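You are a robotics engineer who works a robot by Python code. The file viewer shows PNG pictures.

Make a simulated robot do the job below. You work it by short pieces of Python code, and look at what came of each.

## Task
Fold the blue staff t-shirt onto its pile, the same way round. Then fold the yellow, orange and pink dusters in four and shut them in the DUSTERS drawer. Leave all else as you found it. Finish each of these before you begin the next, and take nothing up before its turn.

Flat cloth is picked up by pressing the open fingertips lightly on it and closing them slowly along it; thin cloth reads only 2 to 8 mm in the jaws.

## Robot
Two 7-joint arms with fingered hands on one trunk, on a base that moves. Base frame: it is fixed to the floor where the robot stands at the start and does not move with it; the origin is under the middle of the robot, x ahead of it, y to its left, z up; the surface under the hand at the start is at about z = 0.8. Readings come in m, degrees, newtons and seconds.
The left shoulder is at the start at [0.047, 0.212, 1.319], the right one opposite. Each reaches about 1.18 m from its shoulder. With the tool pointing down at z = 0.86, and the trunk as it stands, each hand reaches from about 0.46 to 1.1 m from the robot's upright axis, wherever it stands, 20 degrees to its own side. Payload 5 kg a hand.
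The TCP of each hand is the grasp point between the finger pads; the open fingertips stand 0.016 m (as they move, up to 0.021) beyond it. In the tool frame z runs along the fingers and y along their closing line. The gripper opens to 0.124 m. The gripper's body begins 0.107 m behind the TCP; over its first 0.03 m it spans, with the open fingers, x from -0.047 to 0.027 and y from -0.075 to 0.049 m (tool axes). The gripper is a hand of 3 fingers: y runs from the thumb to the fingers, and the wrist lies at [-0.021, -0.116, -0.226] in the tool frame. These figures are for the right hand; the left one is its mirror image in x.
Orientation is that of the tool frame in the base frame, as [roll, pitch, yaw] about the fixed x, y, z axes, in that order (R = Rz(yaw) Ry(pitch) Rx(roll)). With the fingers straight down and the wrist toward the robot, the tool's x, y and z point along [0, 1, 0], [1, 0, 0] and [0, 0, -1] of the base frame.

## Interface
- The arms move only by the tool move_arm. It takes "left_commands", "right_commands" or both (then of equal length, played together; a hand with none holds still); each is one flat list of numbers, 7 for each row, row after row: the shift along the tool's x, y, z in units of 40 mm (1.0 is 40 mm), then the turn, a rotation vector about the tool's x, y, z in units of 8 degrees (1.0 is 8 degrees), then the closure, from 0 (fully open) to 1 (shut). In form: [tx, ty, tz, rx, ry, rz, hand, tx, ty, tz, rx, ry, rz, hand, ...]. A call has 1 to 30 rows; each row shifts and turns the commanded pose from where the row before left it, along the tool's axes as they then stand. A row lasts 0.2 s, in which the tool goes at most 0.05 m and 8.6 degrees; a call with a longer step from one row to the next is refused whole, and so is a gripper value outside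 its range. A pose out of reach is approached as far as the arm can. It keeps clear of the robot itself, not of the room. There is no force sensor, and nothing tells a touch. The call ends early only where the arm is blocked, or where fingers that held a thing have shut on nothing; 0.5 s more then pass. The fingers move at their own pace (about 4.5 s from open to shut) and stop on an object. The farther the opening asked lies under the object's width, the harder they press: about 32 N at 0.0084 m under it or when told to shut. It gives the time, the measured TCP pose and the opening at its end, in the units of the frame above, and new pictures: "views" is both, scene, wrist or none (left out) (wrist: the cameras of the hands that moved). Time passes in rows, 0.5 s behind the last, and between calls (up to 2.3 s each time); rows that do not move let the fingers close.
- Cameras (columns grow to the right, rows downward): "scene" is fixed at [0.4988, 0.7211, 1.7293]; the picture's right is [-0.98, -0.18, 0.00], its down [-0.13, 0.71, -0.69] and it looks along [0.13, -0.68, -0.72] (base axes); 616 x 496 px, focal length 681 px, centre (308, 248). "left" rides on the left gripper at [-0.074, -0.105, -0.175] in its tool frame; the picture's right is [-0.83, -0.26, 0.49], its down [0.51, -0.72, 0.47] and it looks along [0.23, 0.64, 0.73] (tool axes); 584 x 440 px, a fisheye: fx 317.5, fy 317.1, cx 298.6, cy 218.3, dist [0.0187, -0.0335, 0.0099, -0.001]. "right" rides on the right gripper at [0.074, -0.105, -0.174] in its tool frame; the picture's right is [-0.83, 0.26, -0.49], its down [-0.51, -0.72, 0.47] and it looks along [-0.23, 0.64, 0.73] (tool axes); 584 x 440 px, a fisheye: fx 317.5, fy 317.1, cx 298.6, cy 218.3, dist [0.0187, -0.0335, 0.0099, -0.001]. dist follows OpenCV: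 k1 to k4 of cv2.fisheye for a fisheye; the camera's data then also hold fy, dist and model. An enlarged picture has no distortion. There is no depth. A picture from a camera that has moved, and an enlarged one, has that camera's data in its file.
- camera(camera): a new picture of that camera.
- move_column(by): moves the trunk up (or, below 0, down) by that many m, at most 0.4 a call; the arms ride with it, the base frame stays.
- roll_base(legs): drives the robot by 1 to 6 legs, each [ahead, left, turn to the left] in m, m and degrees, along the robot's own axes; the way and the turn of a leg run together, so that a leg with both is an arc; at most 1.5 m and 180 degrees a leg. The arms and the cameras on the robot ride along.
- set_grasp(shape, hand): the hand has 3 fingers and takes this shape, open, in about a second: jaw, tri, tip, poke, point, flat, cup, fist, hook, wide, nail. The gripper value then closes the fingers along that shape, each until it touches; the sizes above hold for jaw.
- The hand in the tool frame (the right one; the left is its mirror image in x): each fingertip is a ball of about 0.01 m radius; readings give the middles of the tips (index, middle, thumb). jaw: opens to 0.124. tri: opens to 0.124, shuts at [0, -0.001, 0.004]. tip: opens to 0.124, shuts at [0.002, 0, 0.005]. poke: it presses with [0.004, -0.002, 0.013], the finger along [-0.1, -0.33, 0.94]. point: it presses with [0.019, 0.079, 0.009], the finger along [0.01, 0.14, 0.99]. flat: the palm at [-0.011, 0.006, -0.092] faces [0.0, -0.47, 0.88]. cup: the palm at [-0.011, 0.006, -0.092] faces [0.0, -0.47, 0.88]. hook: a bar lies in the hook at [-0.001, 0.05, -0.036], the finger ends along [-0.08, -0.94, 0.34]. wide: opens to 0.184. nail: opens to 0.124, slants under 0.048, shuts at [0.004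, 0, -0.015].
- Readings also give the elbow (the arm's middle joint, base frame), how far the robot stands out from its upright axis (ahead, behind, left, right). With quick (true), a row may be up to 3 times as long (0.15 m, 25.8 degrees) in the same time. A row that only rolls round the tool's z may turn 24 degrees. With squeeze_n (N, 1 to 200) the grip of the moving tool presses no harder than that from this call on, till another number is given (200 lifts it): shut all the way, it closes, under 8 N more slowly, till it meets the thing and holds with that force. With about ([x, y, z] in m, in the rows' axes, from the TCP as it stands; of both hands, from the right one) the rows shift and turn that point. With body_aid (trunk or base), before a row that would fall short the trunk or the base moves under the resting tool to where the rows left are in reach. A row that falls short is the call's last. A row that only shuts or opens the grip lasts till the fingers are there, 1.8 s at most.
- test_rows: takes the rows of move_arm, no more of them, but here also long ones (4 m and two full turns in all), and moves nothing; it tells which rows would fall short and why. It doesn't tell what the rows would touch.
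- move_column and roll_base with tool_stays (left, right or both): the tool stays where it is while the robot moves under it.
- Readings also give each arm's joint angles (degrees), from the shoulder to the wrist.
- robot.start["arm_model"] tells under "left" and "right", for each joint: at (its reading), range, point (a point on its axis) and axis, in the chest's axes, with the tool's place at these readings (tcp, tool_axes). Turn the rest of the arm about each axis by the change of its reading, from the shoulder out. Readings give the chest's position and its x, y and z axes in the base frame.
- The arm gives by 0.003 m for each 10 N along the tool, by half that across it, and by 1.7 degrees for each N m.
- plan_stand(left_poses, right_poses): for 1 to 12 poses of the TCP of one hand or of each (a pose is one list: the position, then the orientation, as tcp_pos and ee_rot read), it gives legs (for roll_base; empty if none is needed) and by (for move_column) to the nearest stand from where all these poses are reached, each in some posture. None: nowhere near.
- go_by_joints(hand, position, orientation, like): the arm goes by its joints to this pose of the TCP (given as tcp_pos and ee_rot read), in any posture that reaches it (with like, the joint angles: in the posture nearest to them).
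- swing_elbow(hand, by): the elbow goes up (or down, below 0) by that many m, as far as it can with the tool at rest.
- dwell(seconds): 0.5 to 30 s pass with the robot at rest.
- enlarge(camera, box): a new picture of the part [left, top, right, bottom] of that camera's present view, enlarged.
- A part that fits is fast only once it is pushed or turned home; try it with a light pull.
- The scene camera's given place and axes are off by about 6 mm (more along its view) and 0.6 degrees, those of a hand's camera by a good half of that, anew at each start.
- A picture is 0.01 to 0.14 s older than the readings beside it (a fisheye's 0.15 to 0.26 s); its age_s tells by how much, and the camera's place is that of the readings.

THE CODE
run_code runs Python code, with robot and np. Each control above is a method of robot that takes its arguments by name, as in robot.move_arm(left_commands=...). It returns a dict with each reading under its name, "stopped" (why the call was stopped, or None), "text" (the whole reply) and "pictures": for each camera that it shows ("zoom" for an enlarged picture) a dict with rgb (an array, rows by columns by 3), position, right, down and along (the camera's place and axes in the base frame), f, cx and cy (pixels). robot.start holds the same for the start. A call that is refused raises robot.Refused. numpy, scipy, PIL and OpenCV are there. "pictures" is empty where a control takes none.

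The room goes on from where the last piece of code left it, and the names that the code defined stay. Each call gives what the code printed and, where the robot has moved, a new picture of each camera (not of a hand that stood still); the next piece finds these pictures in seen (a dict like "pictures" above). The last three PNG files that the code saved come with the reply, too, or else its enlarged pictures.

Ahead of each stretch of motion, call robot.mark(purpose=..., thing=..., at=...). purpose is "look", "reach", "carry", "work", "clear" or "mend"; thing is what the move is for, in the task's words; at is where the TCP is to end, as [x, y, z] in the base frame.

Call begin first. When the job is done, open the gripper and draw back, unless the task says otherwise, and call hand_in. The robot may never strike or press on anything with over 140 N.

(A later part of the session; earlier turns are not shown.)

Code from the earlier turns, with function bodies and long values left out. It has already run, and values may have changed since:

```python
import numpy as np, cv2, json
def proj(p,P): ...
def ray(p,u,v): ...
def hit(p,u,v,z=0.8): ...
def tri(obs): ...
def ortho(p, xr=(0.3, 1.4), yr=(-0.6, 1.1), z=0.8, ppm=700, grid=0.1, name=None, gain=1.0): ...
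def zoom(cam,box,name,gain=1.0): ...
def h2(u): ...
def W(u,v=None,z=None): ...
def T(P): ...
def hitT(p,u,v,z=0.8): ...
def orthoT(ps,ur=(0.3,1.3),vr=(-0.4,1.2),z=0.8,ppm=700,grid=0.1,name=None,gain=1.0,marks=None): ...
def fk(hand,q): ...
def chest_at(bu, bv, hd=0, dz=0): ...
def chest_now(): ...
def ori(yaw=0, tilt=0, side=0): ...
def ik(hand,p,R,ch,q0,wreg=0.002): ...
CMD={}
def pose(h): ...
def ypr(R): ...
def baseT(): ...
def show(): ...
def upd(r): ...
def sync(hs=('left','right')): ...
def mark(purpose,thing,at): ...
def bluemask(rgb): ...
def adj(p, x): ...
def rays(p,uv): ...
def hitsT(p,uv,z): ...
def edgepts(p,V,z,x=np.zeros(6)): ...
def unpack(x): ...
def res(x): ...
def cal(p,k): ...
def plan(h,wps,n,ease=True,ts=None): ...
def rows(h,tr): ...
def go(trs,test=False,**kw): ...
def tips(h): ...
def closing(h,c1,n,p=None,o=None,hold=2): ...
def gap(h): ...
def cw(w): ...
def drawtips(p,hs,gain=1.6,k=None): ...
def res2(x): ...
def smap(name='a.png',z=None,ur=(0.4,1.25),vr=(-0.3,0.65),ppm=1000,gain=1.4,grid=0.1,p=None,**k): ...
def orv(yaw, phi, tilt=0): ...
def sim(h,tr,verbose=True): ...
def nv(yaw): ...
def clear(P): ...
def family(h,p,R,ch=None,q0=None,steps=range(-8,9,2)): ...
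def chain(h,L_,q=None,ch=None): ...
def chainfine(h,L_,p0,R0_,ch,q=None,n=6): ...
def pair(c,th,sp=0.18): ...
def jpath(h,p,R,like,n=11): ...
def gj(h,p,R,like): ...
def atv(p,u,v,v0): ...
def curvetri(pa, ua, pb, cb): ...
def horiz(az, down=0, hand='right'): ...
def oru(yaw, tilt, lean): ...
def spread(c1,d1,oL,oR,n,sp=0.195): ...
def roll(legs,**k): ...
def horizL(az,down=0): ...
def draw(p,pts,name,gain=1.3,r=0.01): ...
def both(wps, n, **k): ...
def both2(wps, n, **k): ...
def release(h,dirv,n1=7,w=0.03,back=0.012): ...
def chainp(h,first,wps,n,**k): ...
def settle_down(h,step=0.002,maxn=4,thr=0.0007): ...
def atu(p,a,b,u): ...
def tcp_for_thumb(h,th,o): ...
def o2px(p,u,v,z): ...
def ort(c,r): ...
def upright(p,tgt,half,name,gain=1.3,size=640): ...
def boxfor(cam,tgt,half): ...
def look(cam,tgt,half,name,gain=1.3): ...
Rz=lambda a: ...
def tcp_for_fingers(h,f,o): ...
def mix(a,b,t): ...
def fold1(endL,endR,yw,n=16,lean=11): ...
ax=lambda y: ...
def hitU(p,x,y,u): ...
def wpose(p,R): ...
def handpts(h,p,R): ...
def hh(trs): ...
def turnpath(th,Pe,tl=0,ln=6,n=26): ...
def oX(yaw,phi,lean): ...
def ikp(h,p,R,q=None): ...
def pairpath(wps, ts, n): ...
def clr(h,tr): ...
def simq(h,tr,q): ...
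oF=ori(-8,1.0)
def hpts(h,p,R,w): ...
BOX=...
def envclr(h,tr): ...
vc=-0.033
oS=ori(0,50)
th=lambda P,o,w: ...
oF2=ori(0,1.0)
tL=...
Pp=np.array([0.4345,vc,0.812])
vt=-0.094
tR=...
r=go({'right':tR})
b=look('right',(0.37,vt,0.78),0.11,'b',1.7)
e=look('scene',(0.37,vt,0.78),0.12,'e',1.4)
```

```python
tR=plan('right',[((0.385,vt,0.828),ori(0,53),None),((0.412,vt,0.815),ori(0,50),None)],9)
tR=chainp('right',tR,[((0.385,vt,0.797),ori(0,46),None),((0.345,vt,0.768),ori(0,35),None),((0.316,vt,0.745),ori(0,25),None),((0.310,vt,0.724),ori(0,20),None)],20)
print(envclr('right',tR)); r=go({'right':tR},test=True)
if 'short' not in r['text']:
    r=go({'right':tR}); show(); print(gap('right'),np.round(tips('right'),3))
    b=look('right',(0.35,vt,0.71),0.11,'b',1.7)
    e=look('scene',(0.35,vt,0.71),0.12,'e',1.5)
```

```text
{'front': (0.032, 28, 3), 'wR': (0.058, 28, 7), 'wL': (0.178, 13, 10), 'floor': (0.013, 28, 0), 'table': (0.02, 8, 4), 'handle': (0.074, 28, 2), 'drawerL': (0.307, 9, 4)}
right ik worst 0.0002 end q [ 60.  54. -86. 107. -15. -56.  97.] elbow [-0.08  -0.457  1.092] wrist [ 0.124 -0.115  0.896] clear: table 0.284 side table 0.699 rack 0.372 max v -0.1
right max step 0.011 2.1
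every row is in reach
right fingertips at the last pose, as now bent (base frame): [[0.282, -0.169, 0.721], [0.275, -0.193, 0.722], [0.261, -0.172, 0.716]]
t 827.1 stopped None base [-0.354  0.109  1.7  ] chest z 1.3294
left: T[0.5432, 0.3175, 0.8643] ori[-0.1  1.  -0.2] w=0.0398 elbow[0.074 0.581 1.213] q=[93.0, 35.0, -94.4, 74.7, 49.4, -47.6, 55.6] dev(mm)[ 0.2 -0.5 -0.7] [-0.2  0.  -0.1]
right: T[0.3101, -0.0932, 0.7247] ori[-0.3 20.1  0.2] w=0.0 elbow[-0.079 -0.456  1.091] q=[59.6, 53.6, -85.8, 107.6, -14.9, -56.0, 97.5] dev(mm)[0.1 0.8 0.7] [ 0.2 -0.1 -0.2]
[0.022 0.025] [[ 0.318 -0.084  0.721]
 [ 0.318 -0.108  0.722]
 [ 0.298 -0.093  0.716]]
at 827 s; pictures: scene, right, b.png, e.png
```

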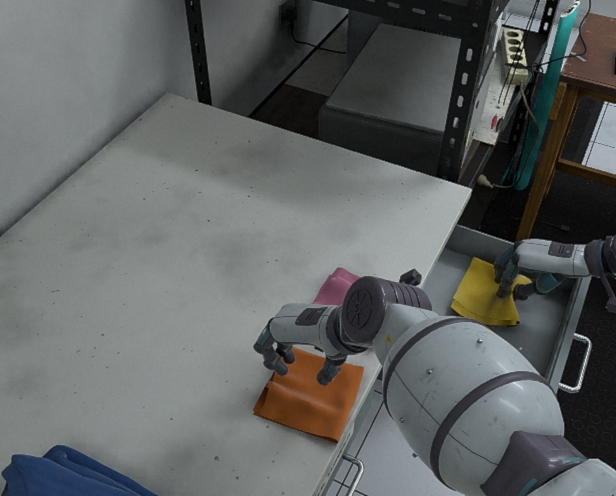

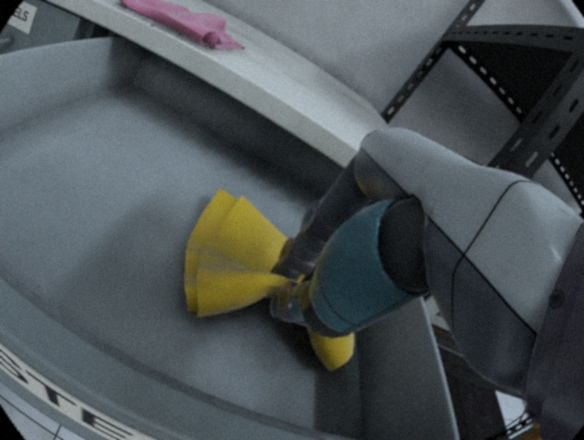

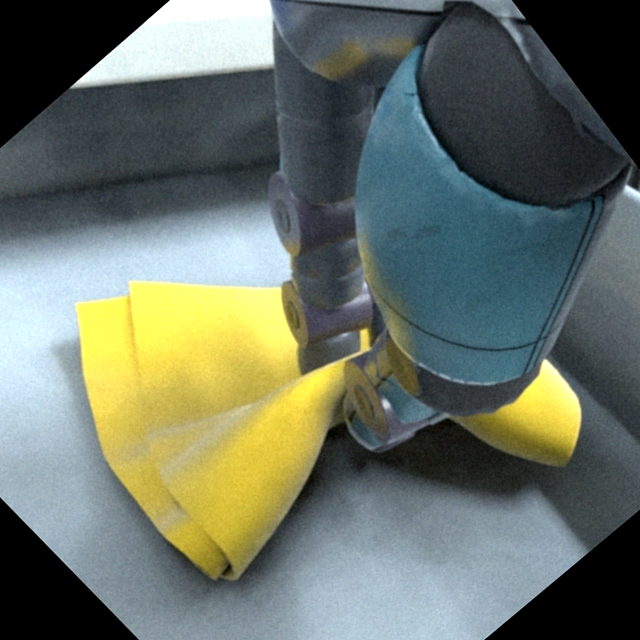

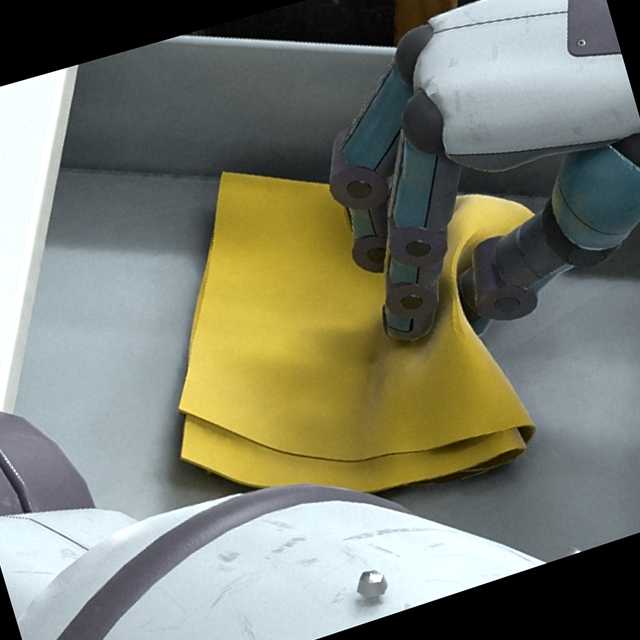

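```python
P0=CMD['right'][0].copy()
tR=[(p,R,cw(0.036)) for p,R,c in plan('right',[(P0+[0.002,0,0.005],None,None)],7,ease=False)]
tR=chainp('right',tR,[(P0+[-0.016,0,0.012],ori(0,17),cw(0.036)),(P0+[-0.022,0,0.05],ori(0,20),cw(0.036)),(P0+[-0.02,0.03,0.11],ori(0,32),cw(0.07))],13,ts=[0.3,0.6,1])
print(envclr('right',tR))
tL=[tuple(CMD['left'])]*10+plan('left',[((0.546,0.316,0.835),oF2,None),((0.546,0.316,0.8138),oF2,None)],8,ts=[0.5,1])
mark('clear','yellow duster',tR[-1][0])
r=go({'right':tR,'left':tL}); show(); print(np.round(tips('left'),4))
e=look('scene',(0.35,vt,0.71),0.12,'e',1.5)
b=look('right',(0.35,vt,0.71),0.12,'b',1.7)
```

```text
{'front': (0.012, 11, 2), 'wR': (0.058, 0, 7), 'wL': (0.186, 1, 10), 'floor': (0.008, 0, 0), 'table': (0.074, 5, 6), 'handle': (0.065, 9, 2), 'drawerL': (0.307, 19, 4)}
t 833.0 stopped None base [-0.354  0.109  1.7  ] chest z 1.3306
left: T[0.5465, 0.3152, 0.8182] ori[-0.1  1.  -0.1] w=0.0334 elbow[0.076 0.564 1.187] q=[89.4, 32.7, -94.2, 70.0, 47.4, -44.4, 55.6] dev(mm)[ 0.5 -0.8  4.4] [-0.1  0.  -0.1]
right: T[0.2908, -0.0633, 0.8349] ori[-0.  31.7 -0.1] w=0.0674 elbow[-0.09  -0.471  1.105] q=[59.5, 56.2, -84.3, 120.5, -24.5, -67.1, 98.1] dev(mm)[0.8 0.7 0.9] [-0.1  0.3 -0.1]
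[[0.57  0.307 0.815]
 [0.572 0.331 0.814]
 [0.521 0.316 0.814]]
at 833 s; pictures: scene, right, left, e.png, b.png
```

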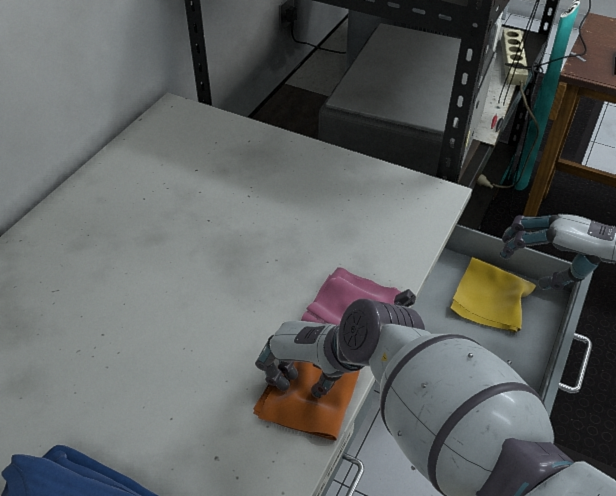

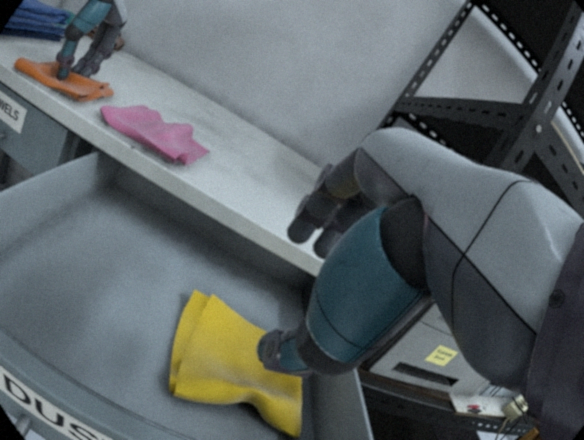

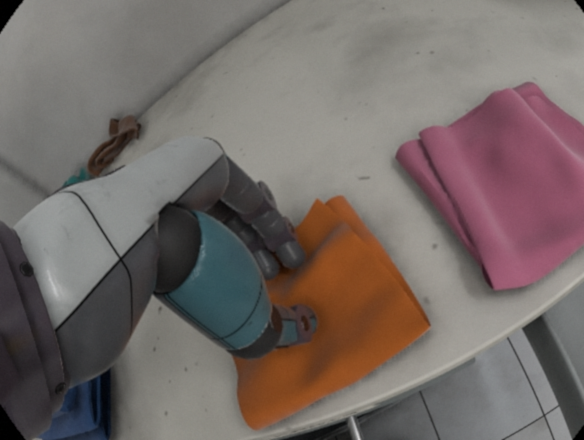

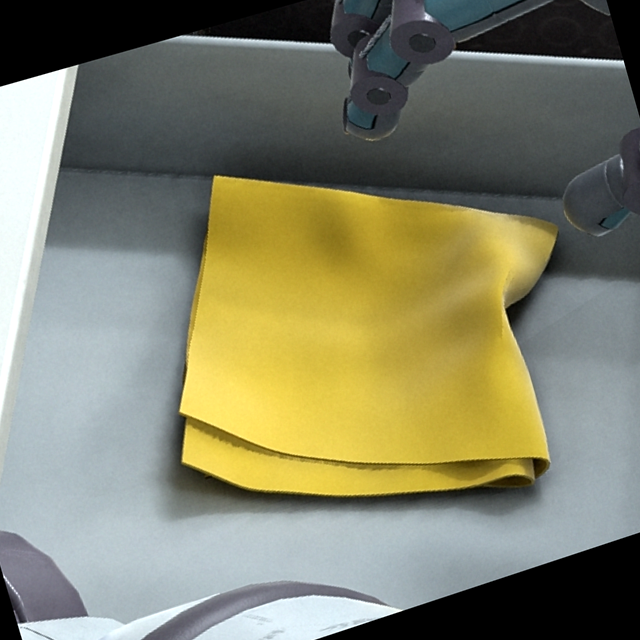

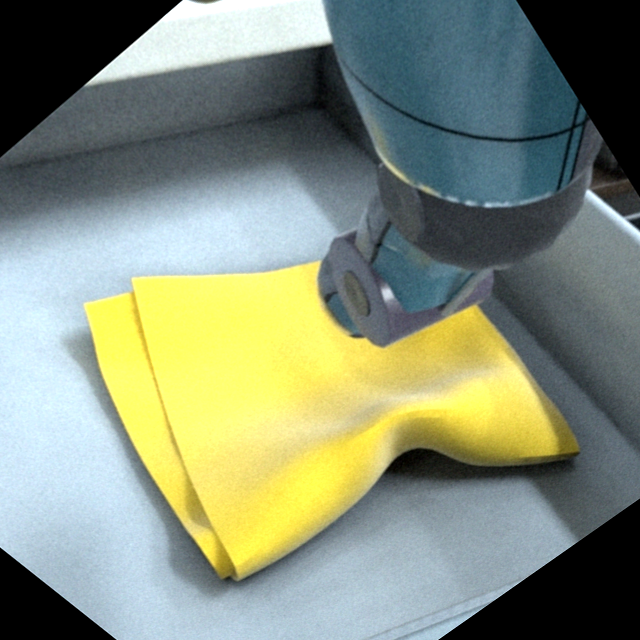

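```python
vo=0.313
tL=plan('left',[((0.503,0.312,0.8155),ori(-5,1.0),None)],10)
tR=plan('right',[((0.31,0.12,0.855),ori(3,45),cw(0.07)),((0.345,0.27,0.838),ori(4,50),cw(0.07)),(th((0.345,vo,0.776),ori(4,50),0.07),ori(4,50),cw(0.07))],20)
print(envclr('right',tR),hh({'left':tL,'right':tR}).min())
r=go({'left':tL,'right':tR},test=True)
if 'short' not in r['text']:
    mark('work','orange duster',tL[-1][0])
    r=go({'left':tL,'right':tR}); show(); print(np.round(tips('right'),4))
    b=look('right',(0.43,vo,0.795),0.09,'b',1.5)
    a=look('left',(0.47,vo,0.80),0.10,'a',1.4)
    e=look('scene',(0.46,vo,0.80),0.10,'e',1.4)
```

```text
{'front': (0.054, 0, 1), 'wR': (0.126, 0, 0), 'wL': (0.042, 11, 0), 'floor': (0.105, 0, 0), 'table': (0.05, 19, 5), 'handle': (0.115, 0, 0), 'drawerL': (0.072, 19, 5)} 0.046
left ik worst 0.0 end q [ 89.  37. -95.  78.  45. -44.  55.] elbow [0.054 0.596 1.19 ] wrist [0.386 0.344 1.039] clear: table 0.238 side table 0.327 rack 0.646 max v 0.596
right ik worst 0.0002 end q [ 60.  10. -88.  84. -46. -75. 100.] elbow [ 0.022 -0.142  0.974] wrist [0.127 0.276 0.87 ] clear: table 0.321 side table 0.312 rack 0.47 max v 0.276
left max step 0.005 0.6
right max step 0.026 1.8
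every row is in reach
left fingertips at the last pose, as now bent (base frame): [[0.589, 0.145, 0.812], [0.599, 0.166, 0.812], [0.546, 0.17, 0.812]]
right fingertips at the last pose, as now bent (base frame): [[0.478, 0.202, 0.845], [0.473, 0.179, 0.845], [0.419, 0.206, 0.778]]
t 838.0 stopped None base [-0.354  0.109  1.7  ] chest z 1.3297
left: T[0.5039, 0.3105, 0.8182] ori[-5.   1.1  0. ] w=0.0333 elbow[0.057 0.597 1.193] q=[89.6, 37.2, -95.7, 78.9, 45.5, -43.9, 56.0] dev(mm)[ 0.9 -1.5  2.7] [-0.  -0.1 -0. ]
right: T[0.3728, 0.3152, 0.8156] ori[ 3.9 50.   0.2] w=0.0675 elbow[ 0.023 -0.141  0.972] q=[60.4, 10.5, -87.3, 84.7, -46.0, -74.9, 99.4] dev(mm)[0.6 0.3 2.4] [ 0.1  0.  -0. ]
[[0.405 0.326 0.846]
 [0.406 0.302 0.846]
 [0.346 0.313 0.779]]
at 838 s; pictures: scene, right, left, b.png, a.png, e.png
```

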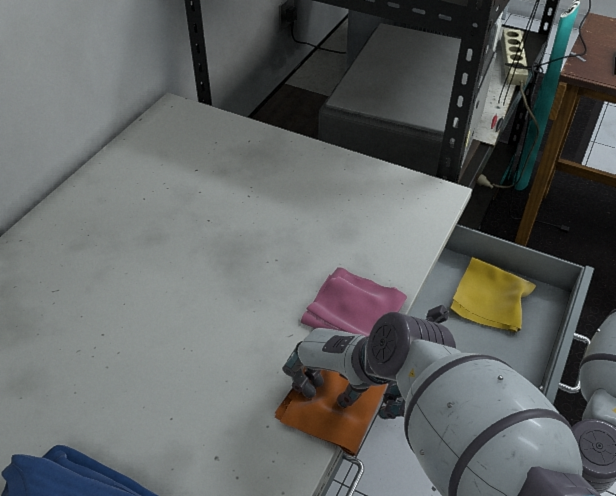

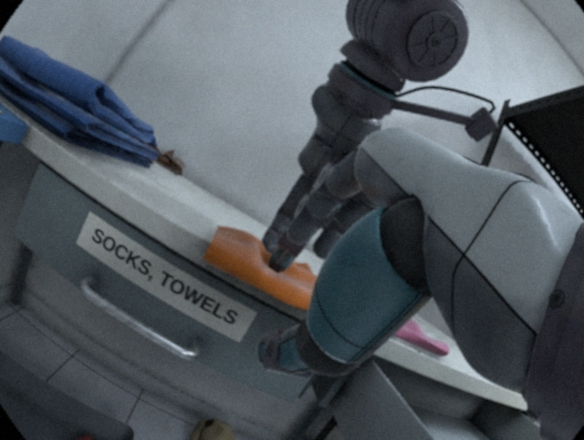

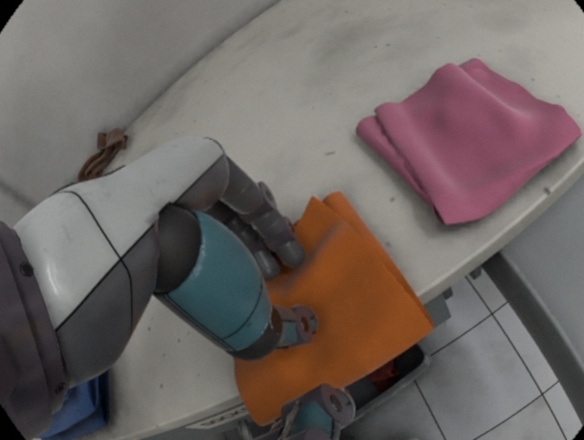

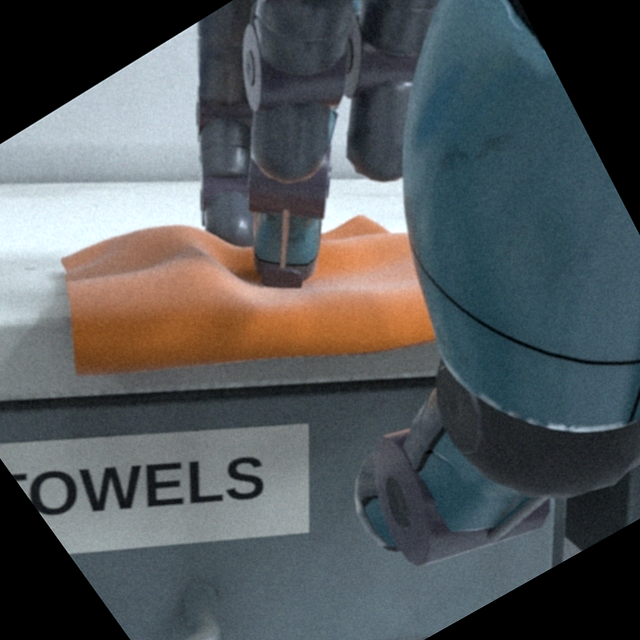

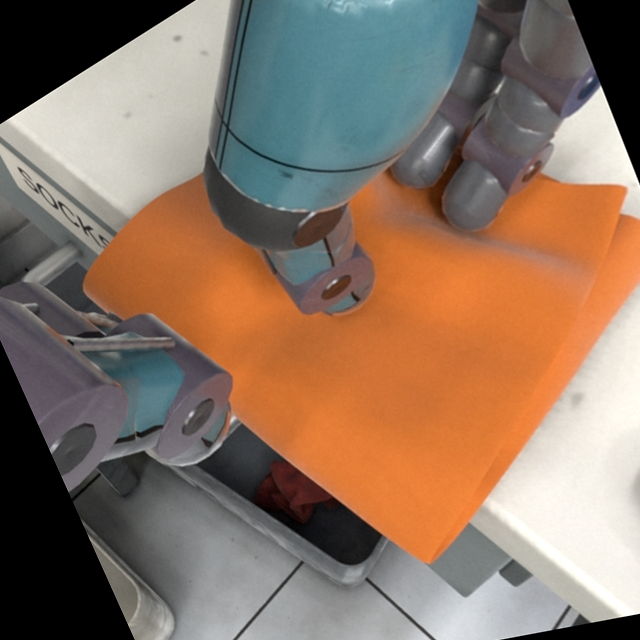

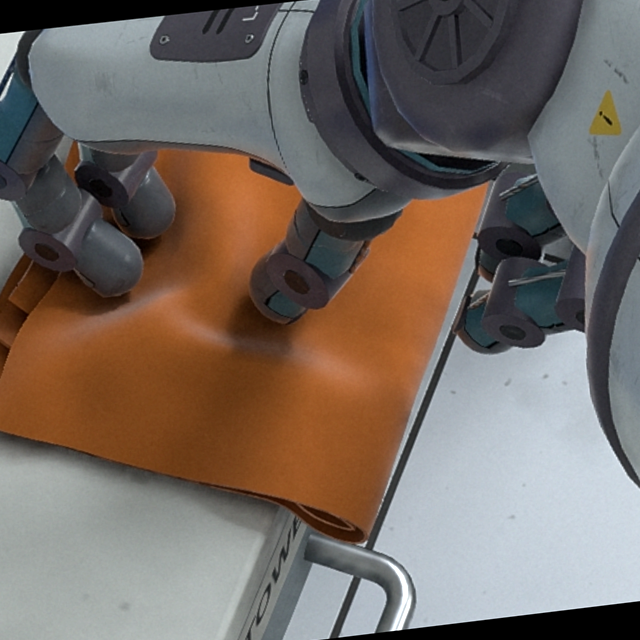

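```python
print(T(tri([(b,78,373),(e,362,541)])[0]).round(4), curvetri(b,(290,357),e,[(366,538),(390,470),(420,385),(455,290),(488,190)]))
oS2=ori(3,50)
tL=plan('left',[((0.4985,0.312,0.8155),None,None)],2,ease=False)
tL=chainp('left',tL,[((0.505,0.312,0.855),None,cw(0.04)),((0.525,0.225,0.885),ori(-4,1),cw(0.04)),((0.546,0.13,0.87),ori(-3,1),cw(0.04))],18,ts=[0.27,0.62,1])
tR=[tuple(CMD['right'])]*10+plan('right',[(th((0.39,vo,0.759),oS2,0.07),oS2,None),(th((0.428,vo,0.758),oS2,0.07),oS2,None),(th((0.4305,vo,0.769),oS2,0.07),oS2,None),(th((0.4305,vo,0.788),oS2,0.07),oS2,None)],16)
print(envclr('right',tR),hh({'left':tL,'right':tR}).min())
r=go({'left':tL,'right':tR},test=True)
if 'short' not in r['text']:
    mark('reach','orange duster',tR[-1][0])
    r=go({'left':tL,'right':tR}); show(); print(np.round(tips('right'),4))
    b=look('right',(0.43,vo,0.80),0.08,'b',1.5)
    e=look('scene',(0.45,vo,0.80),0.10,'e',1.4)
    pl=cal(robot.camera(camera='left')['pictures']['left'],'left')
    orthoT([pl],(0.42,0.64),(0.02,0.24),0.806,2500,0.02,'o.png',1.5)
```

```text
[0.424 0.378 0.786] (array([0.425, 0.323, 0.786]), np.float64(0.0001))
{'front': (0.074, 18, 9), 'wR': (0.413, 20, 9), 'wL': (0.078, 20, 9), 'floor': (0.132, 20, 9), 'table': (0.003, 23, 0), 'handle': (0.205, 17, 9), 'drawerL': (0.007, 22, 0)} 0.042
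left ik worst 0.0002 end q [ 93.  20. -94.  70.  46. -54.  62.] elbow [0.126 0.464 1.202] wrist [0.427 0.158 1.094] clear: table 0.246 side table 0.326 rack 0.466 max v 0.605
right ik worst 0.0002 end q [ 65.   7. -85.  74. -43. -68. 102.] elbow [ 0.049 -0.116  0.997] wrist [0.212 0.28  0.881] clear: table 0.236 side table 0.304 rack 0.475 max v 0.28
left max step 0.024 0.2
right max step 0.011 0.2
every row is in reach
left fingertips at the last pose, as now bent (base frame): [[0.582, -0.042, 0.866], [0.589, -0.02, 0.867], [0.536, -0.018, 0.867]]
right fingertips at the last pose, as now bent (base frame): [[0.56, 0.178, 0.857], [0.555, 0.155, 0.857], [0.501, 0.182, 0.79]]
t 843.5 stopped None base [-0.354  0.109  1.7  ] chest z 1.3296
left: T[0.5454, 0.1299, 0.87] ori[-3.   0.7 -0. ] w=0.0372 elbow[0.127 0.464 1.202] q=[93.2, 19.6, -94.2, 70.0, 46.0, -54.1, 61.9] dev(mm)[-0.6 -0.1  0. ] [ 0.   0.3 -0. ]
right: T[0.4586, 0.3148, 0.8266] ori[ 2.8 50.   0.2] w=0.0675 elbow[ 0.05  -0.115  0.997] q=[64.7, 7.4, -84.7, 74.3, -43.1, -68.3, 101.5] dev(mm)[0.9 0.4 1.4] [ 0.1  0.  -0.1]
[[0.491 0.325 0.857]
 [0.491 0.301 0.857]
 [0.432 0.314 0.79 ]]
at 844 s; pictures: scene, right, left, b.png, e.png, o.png
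```

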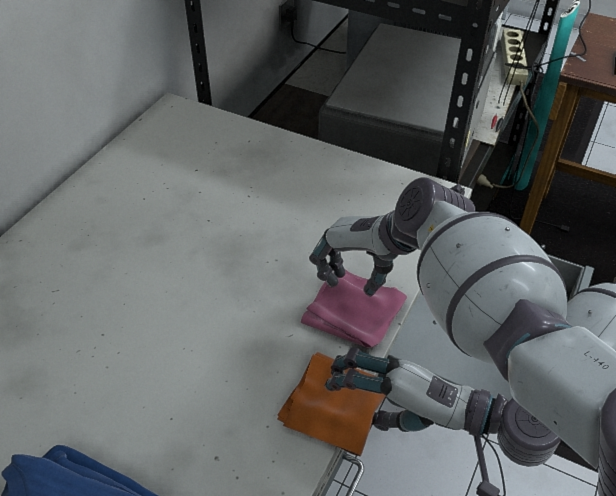

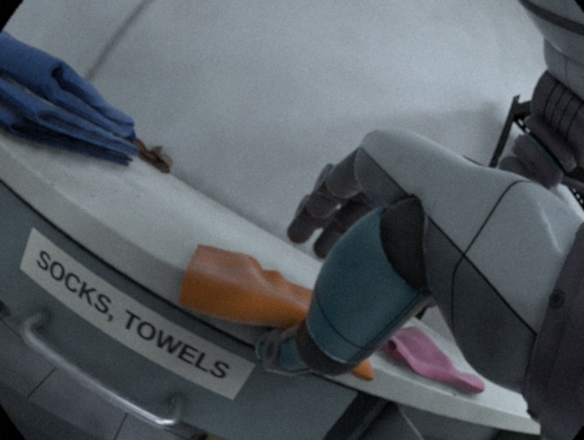

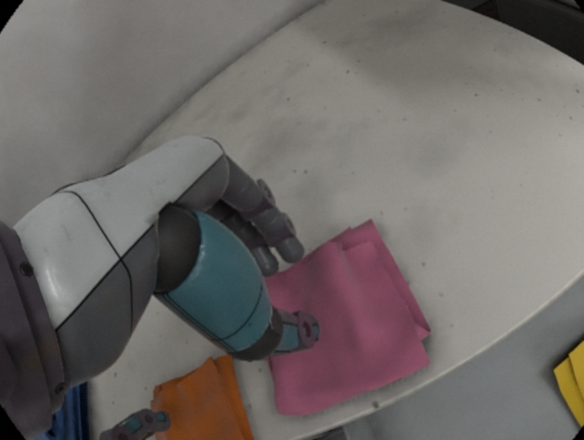

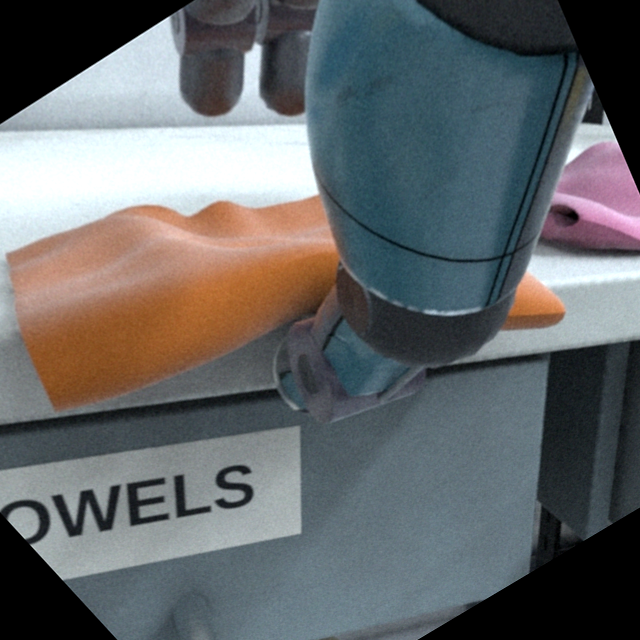

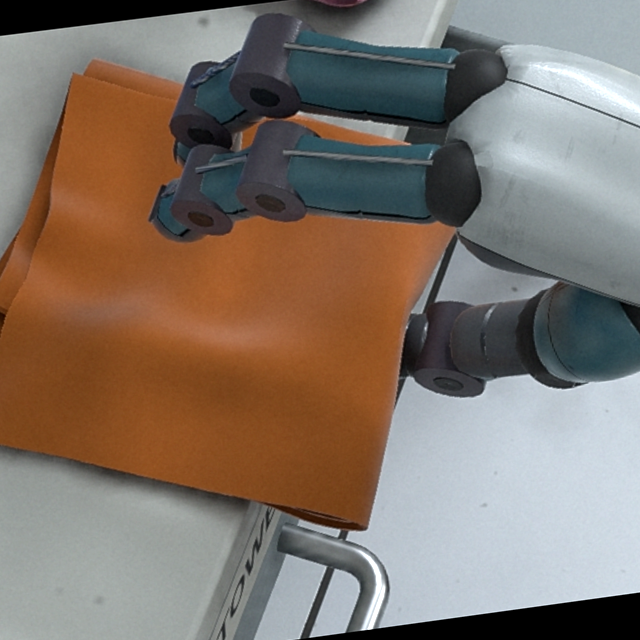

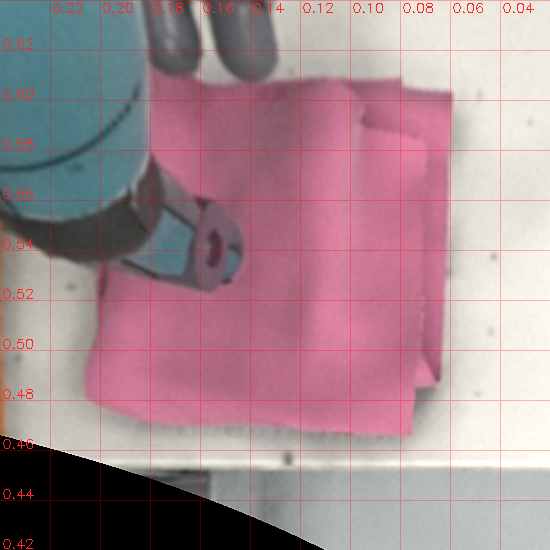

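```python
Pp=np.array([0.4355,vo,0.813])
mark('work','orange duster',Pp)
r=go({'right':closing('right',1.0,13,p=Pp,hold=3)}); print(gap('right'),np.round(tips('right'),4))
b=look('right',(0.43,vo,0.80),0.08,'b',1.5)
vt2=0.082
tR=plan('right',[((0.395,vo-0.003,0.84),ori(2,52),None),((0.35,vo-0.03,0.89),ori(1,54),None),((0.345,0.17,0.905),ori(0,55),None),((0.35,vt2,0.89),ori(0,55),None),((0.355,vt2,0.845),ori(0,55),None)],28)
print(envclr('right',tR),hh({'right':tR}).min()); r=go({'right':tR},test=True)
```

```text
[0.021 0.022] [[0.446 0.322 0.817]
 [0.443 0.297 0.814]
 [0.432 0.313 0.803]]
{'front': (0.069, 27, 10), 'wR': (0.224, 27, 9), 'wL': (0.077, 27, 10), 'floor': (0.131, 27, 2), 'table': (0.011, 0, 0), 'handle': (0.116, 27, 9), 'drawerL': (0.03, 0, 0)} 0.088
right ik worst 0.0002 end q [ 59.  36. -87. 104. -52. -77. 105.] elbow [-0.025 -0.342  1.014] wrist [0.104 0.061 0.88 ] clear: table 0.267 side table 0.309 rack 0.471 max v 0.28
right max step 0.02 0.5
every row is in reach
right fingertips at the last pose, as now bent (base frame): [[0.375, -0.014, 0.849], [0.365, -0.037, 0.846], [0.361, -0.018, 0.834]]
at 847 s; pictures: scene, right, b.png
```

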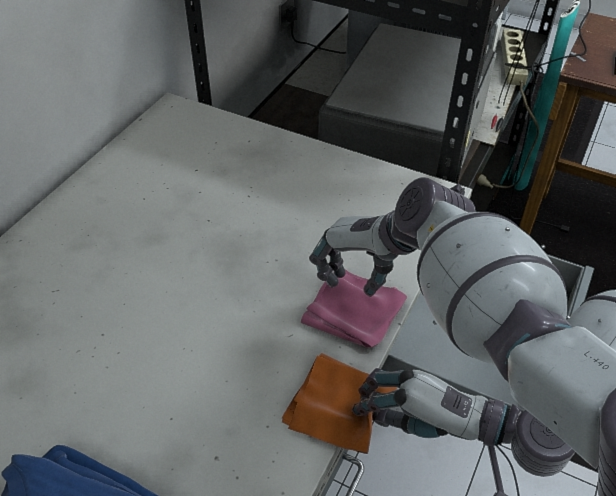

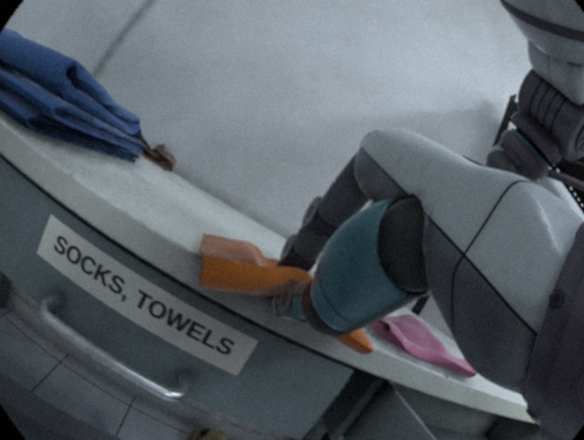

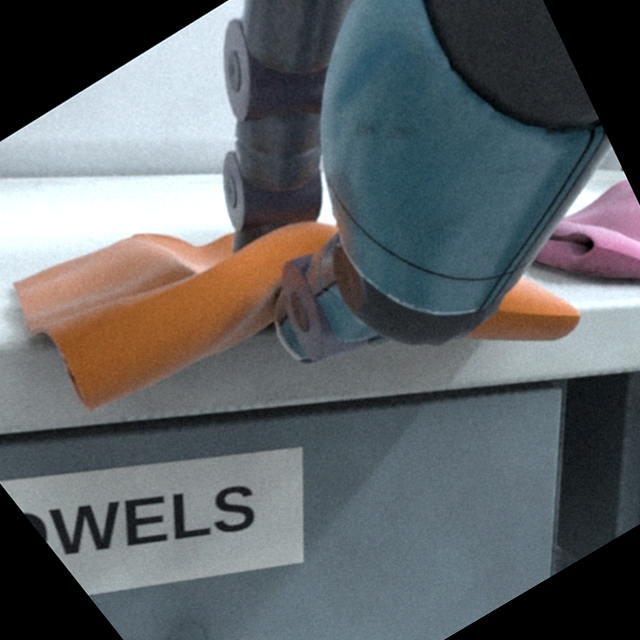

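```python
mark('carry','orange duster',(0.31,vt2,0.724))
r=go({'right':tR}); show(); print(gap('right'))
b=look('right',(0.385,vt2,0.785),0.11,'b',1.7)
try: a=look('left',(0.385,vt2,0.785),0.12,'a',1.4)
except Exception as ex: print(ex)
```

```text
t 854.0 stopped None base [-0.354  0.109  1.7  ] chest z 1.3298
left: T[0.5455, 0.1299, 0.8699] ori[-3.   0.7 -0. ] w=0.0372 elbow[0.127 0.464 1.202] q=[93.2, 19.6, -94.2, 70.0, 46.0, -54.1, 61.9] dev(mm)[-0.5 -0.1 -0.1] [ 0.   0.3 -0. ]
right: T[0.3556, 0.0824, 0.8468] ori[-0.2 54.7  0. ] w=0.0 elbow[-0.025 -0.341  1.014] q=[58.7, 35.6, -87.0, 104.5, -51.3, -76.7, 104.7] dev(mm)[0.6 0.4 1.8] [ 0.   0.3 -0.2]
[0.02  0.021]
at 855 s; pictures: scene, right, b.png, a.png
```

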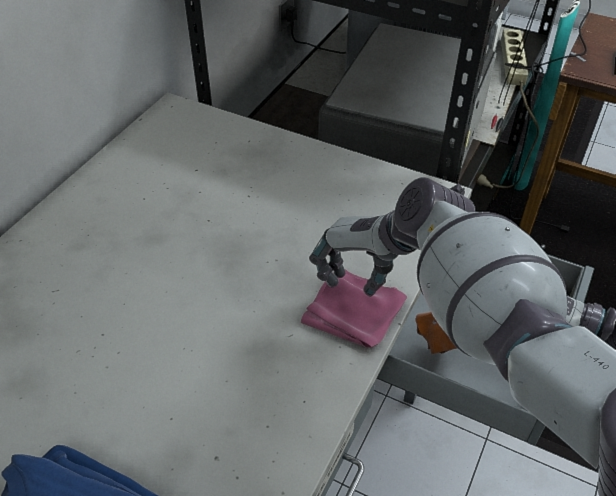

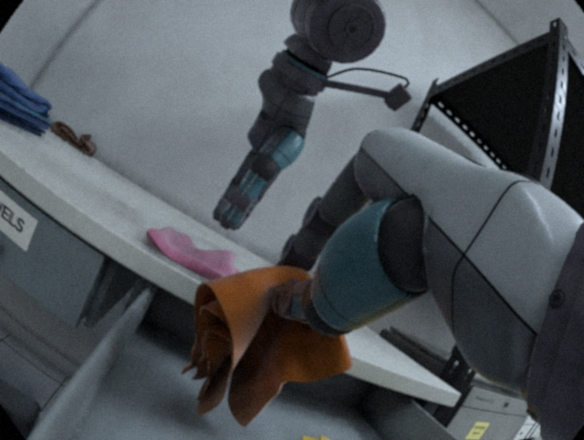

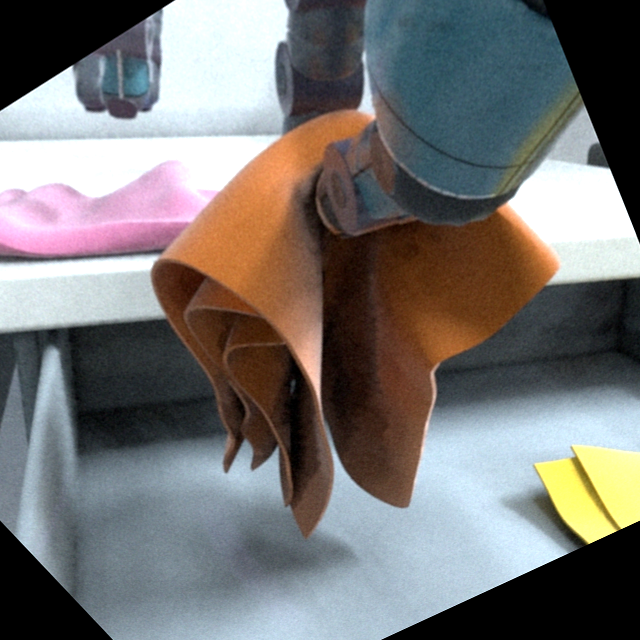

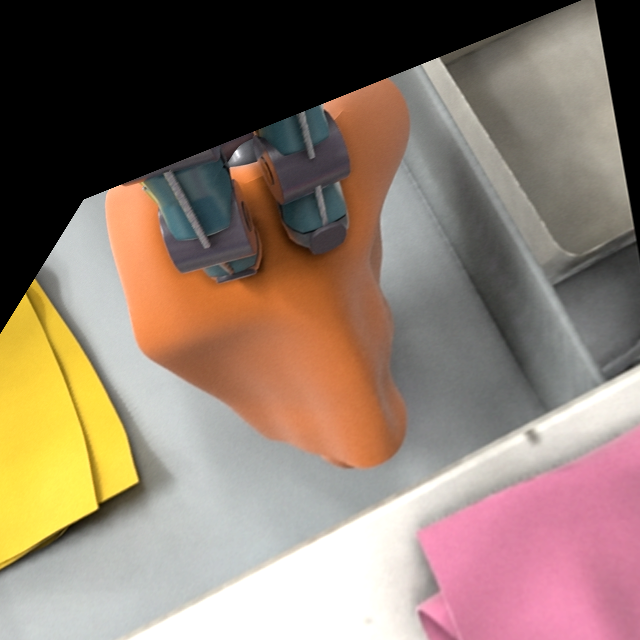

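```python
tR=plan('right',[((0.37,vt2,0.85),ori(0,20),None),((0.375,vt2,0.845),ori(0,-14),None)],14)
tL=plan('left',[((0.585,0.22,0.885),ori(-12,1),None)],9)
print(envclr('right',tR),hh({'right':tR,'left':tL})); r=go({'right':tR,'left':tL},test=True)
if 'short' not in r['text']:
    r=go({'right':tR,'left':tL}); show(); print(gap('right'))
    b=look('right',(0.375,vt2,0.785),0.11,'b',1.7)
    e=look('scene',(0.375,vt2,0.785),0.11,'e',1.4)
    try: a=look('left',(0.385,vt2,0.785),0.12,'a',1.4)
    except Exception as ex: print(ex)
```

```text
{'front': (0.079, 0, 10), 'wR': (0.229, 0, 9), 'wL': (0.086, 0, 10), 'floor': (0.132, 0, 0), 'table': (0.062, 13, 5), 'handle': (0.128, 0, 9), 'drawerL': (0.154, 12, 4)} [0.121 0.123 0.121 0.12  0.121 0.117 0.112 0.107 0.102 0.093 0.085 0.08  0.076 0.074]
right ik worst 0.0 end q [ 77.  32. -75.  94.  43. -79.  63.] elbow [ 0.075 -0.31   1.112] wrist [0.317 0.061 1.092] clear: table 0.317 side table 0.528 rack 0.341 max v 0.061
left ik worst 0.0001 end q [ 95.  25. -93.  64.  59. -44.  39.] elbow [0.115 0.505 1.216] wrist [0.472 0.266 1.109] clear: table 0.295 side table 0.41 rack 0.473 max v 0.505
right max step 0.003 6.3
left max step 0.014 1.3
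every row is in reach
left fingertips at the last pose, as now bent (base frame): [[0.644, 0.029, 0.881], [0.657, 0.05, 0.881], [0.595, 0.064, 0.881]]
right fingertips at the last pose, as now bent (base frame): [[0.391, -0.018, 0.839], [0.379, -0.041, 0.841], [0.372, -0.022, 0.845]]
t 857.8 stopped None base [-0.354  0.109  1.7  ] chest z 1.33
left: T[0.5852, 0.2192, 0.8847] ori[-12.    1.    0.1] w=0.0372 elbow[0.115 0.504 1.216] q=[94.5, 24.6, -93.4, 64.0, 59.3, -44.0, 38.9] dev(mm)[ 0.2 -0.8 -0.3] [ 0.1 -0.  -0. ]
right: T[0.3758, 0.0831, 0.8464] ori[  0.1 -14.2  -0. ] w=0.0 elbow[ 0.075 -0.308  1.111] q=[76.8, 31.5, -74.6, 94.0, 43.5, -78.9, 62.8] dev(mm)[0.8 1.1 1.4] [-0.   0.2  0.1]
[0.02  0.021]
at 859 s; pictures: scene, right, left, b.png, e.png, a.png
```

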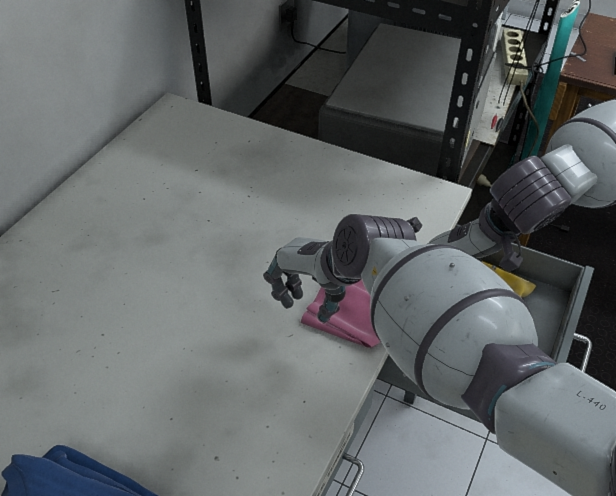

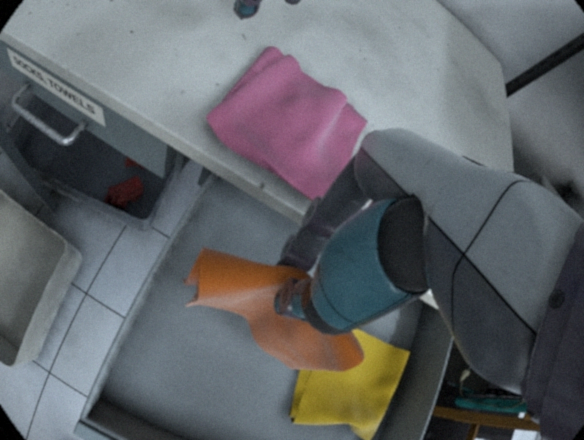

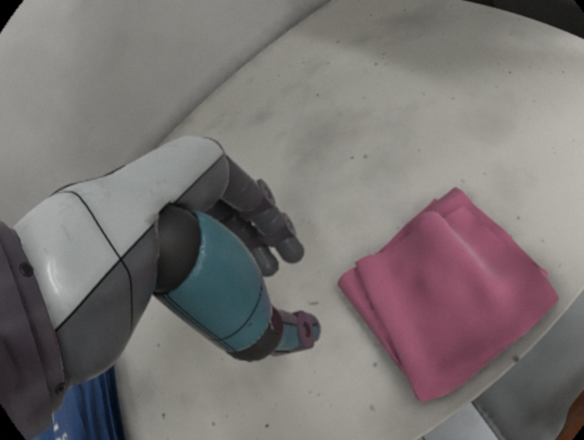

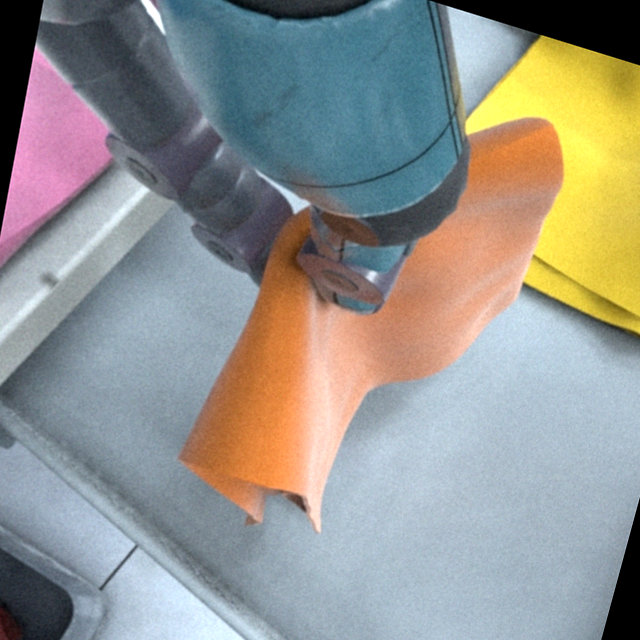

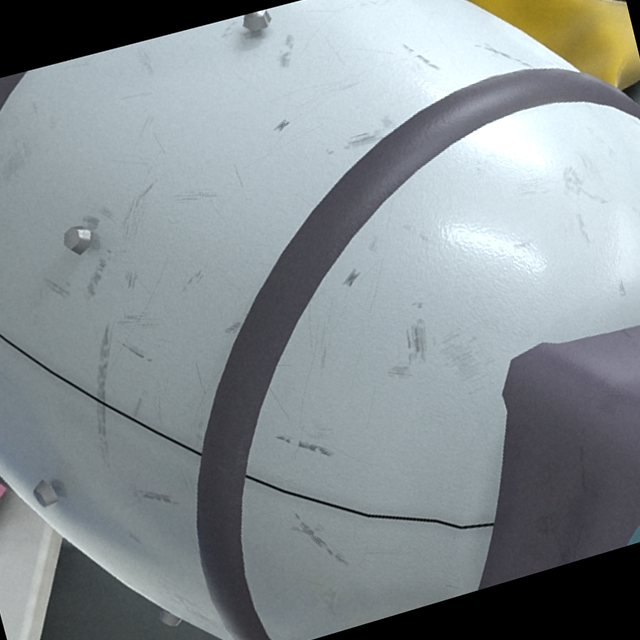

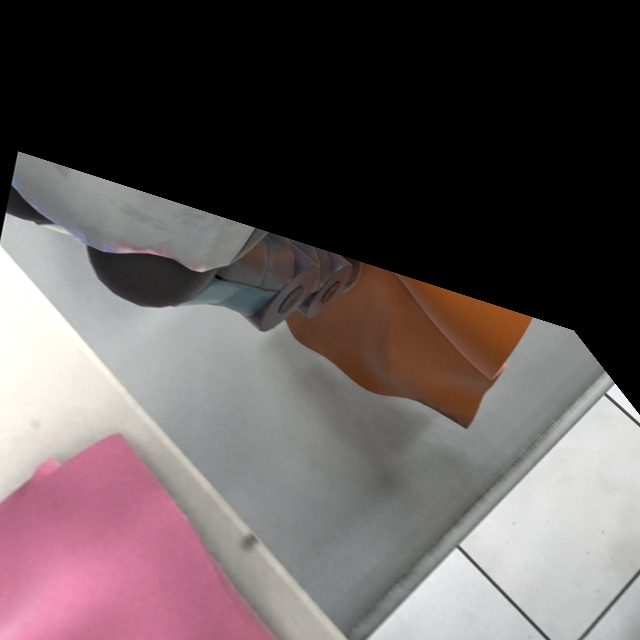

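```python
X,er=tri([(a,467,428),(b,248,525)]); print(T(X).round(3),er)
for xy in [(320,532),(375,388),(450,365),(517,297)]: print(hitT(b,*xy,0.725).round(3))
vt2=0.077
tR=plan('right',[((0.402,vt2,0.835),ori(0,-8),None),((0.409,vt2,0.814),ori(0,-3),None)],7)
tR=chainp('right',tR,[((0.385,vt2,0.796),ori(0,-3),None),((0.335,vt2,0.768),ori(0,2),None),((0.294,vt2,0.744),ori(0,8),None),((0.286,vt2,0.722),ori(0,10),None)],21)
print(envclr('right',tR),hh({'right':tR}).min()); r=go({'right':tR},test=True)
```

```text
[0.358 0.147 0.73 ] [np.float64(0.002225123852098703), np.float64(0.002225123852098693)]
[0.335 0.134 0.725]
[0.352 0.075 0.725]
[0.333 0.048 0.725]
[0.328 0.005 0.725]
{'front': (0.02, 27, 2), 'wR': (0.214, 27, 7), 'wL': (0.072, 27, 4), 'floor': (0.013, 27, 0), 'table': (0.017, 6, 4), 'handle': (0.066, 27, 2), 'drawerL': (0.139, 7, 4)} 0.073
right ik worst 0.0001 end q [ 60.  37. -83. 106.  -1. -71.  86.] elbow [-0.018 -0.348  1.026] wrist [0.133 0.056 0.924] clear: table 0.277 side table 0.539 rack 0.339 max v 0.059
right max step 0.01 2.0
every row is in reach
right fingertips at the last pose, as now bent (base frame): [[0.307, 0.002, 0.719], [0.294, -0.022, 0.719], [0.287, -0.002, 0.718]]
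at 859 s; pictures: scene
```

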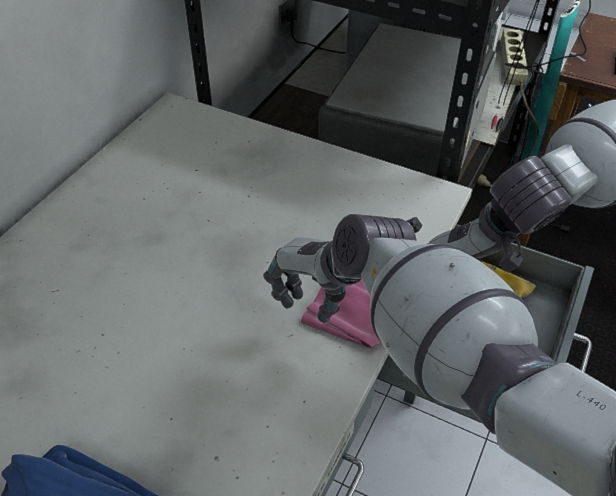

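```python
import inspect
show()
print(len(tR))
for t in tR: print(np.round(t[0],3), round(t[2],3))
print(BOX)
```

```text
t 857.8 stopped None base [-0.354  0.109  1.7  ] chest z 1.33
left: T[0.5852, 0.2192, 0.8847] ori[-12.    1.    0.1] w=0.0372 elbow[0.115 0.504 1.216] q=[94.5, 24.6, -93.4, 64.0, 59.3, -44.0, 38.9] dev(mm)[ 0.2 -0.8 -0.3] [ 0.1 -0.  -0. ]
right: T[0.3758, 0.0831, 0.8464] ori[  0.1 -14.2  -0. ] w=0.0 elbow[ 0.075 -0.308  1.111] q=[76.8, 31.5, -74.6, 94.0, 43.5, -78.9, 62.8] dev(mm)[0.8 1.1 1.4] [-0.   0.2  0.1]
28
[0.381 0.081 0.844] 1.0
[0.39  0.079 0.842] 1.0
[0.398 0.077 0.839] 1.0
[0.403 0.077 0.834] 1.0
[0.407 0.077 0.827] 1.0
[0.409 0.077 0.82 ] 1.0
[0.409 0.077 0.814] 1.0
[0.406 0.077 0.811] 1.0
[0.402 0.077 0.808] 1.0
[0.397 0.077 0.805] 1.0
[0.392 0.077 0.801] 1.0
[0.386 0.077 0.796] 1.0
[0.379 0.077 0.792] 1.0
[0.371 0.077 0.788] 1.0
[0.363 0.077 0.783] 1.0
[0.355 0.077 0.779] 1.0
[0.346 0.077 0.774] 1.0
[0.338 0.077 0.77 ] 1.0
[0.329 0.077 0.765] 1.0
[0.32  0.077 0.761] 1.0
[0.311 0.077 0.757] 1.0
[0.303 0.077 0.752] 1.0
[0.297 0.077 0.748] 1.0
[0.293 0.077 0.743] 1.0
[0.29  0.077 0.737] 1.0
[0.288 0.077 0.732] 1.0
[0.287 0.077 0.727] 1.0
[0.286 0.077 0.722] 1.0
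{'front': ([0.176, -0.192, 0.685], [0.198, 0.178, 0.768]), 'wR': ([0.19, -0.188, 0.685], [0.6, -0.182, 0.765]), 'wL': ([0.19, 0.168, 0.685], [0.6, 0.175, 0.765]), 'floor': ([0.19, -0.188, 0.68], [0.6, 0.175, 0.694]), 'table': ([0.445, -0.265, 0.775], [1.2, 1.05, 0.8]), 'handle': ([0.135, -0.07, 0.699], [0.18, 0.06, 0.709]), 'drawerL': ([0.449, 0.228, 0.685], [0.8, 0.6, 0.775])}
at 859 s; pictures: none, as the robot has not moved
```

```python
print(envclr('right',tR))
mark('carry','orange duster',tR[-1][0])
r=go({'right':tR}); show()
for cam,nm in (('right','a.png'),('scene','b.png')):
    try: look(cam,np.array([0.34,0.077,0.71]),0.16,nm)
    except Exception as e: print(cam,e)
```

```text
{'front': (0.02, 27, 2), 'wR': (0.214, 27, 7), 'wL': (0.072, 27, 4), 'floor': (0.013, 27, 0), 'table': (0.017, 6, 4), 'handle': (0.066, 27, 2), 'drawerL': (0.139, 7, 4)}
t 864.7 stopped None base [-0.354  0.109  1.7  ] chest z 1.3297
left: T[0.5852, 0.2192, 0.8851] ori[-12.   1.  -0.] w=0.0372 elbow[0.115 0.504 1.216] q=[94.5, 24.7, -93.4, 64.0, 59.3, -44.1, 38.9] dev(mm)[ 0.2 -0.8  0.1] [ 0.  0. -0.]
right: T[0.2864, 0.0782, 0.724] ori[-0.2 10.  -0.2] w=0.0 elbow[-0.017 -0.347  1.026] q=[60.3, 36.5, -82.9, 106.3, -0.7, -71.3, 85.9] dev(mm)[0.4 1.2 2. ] [-0.2  0.  -0.2]
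at 865 s; pictures: scene, right, a.png.png, b.png.png
```

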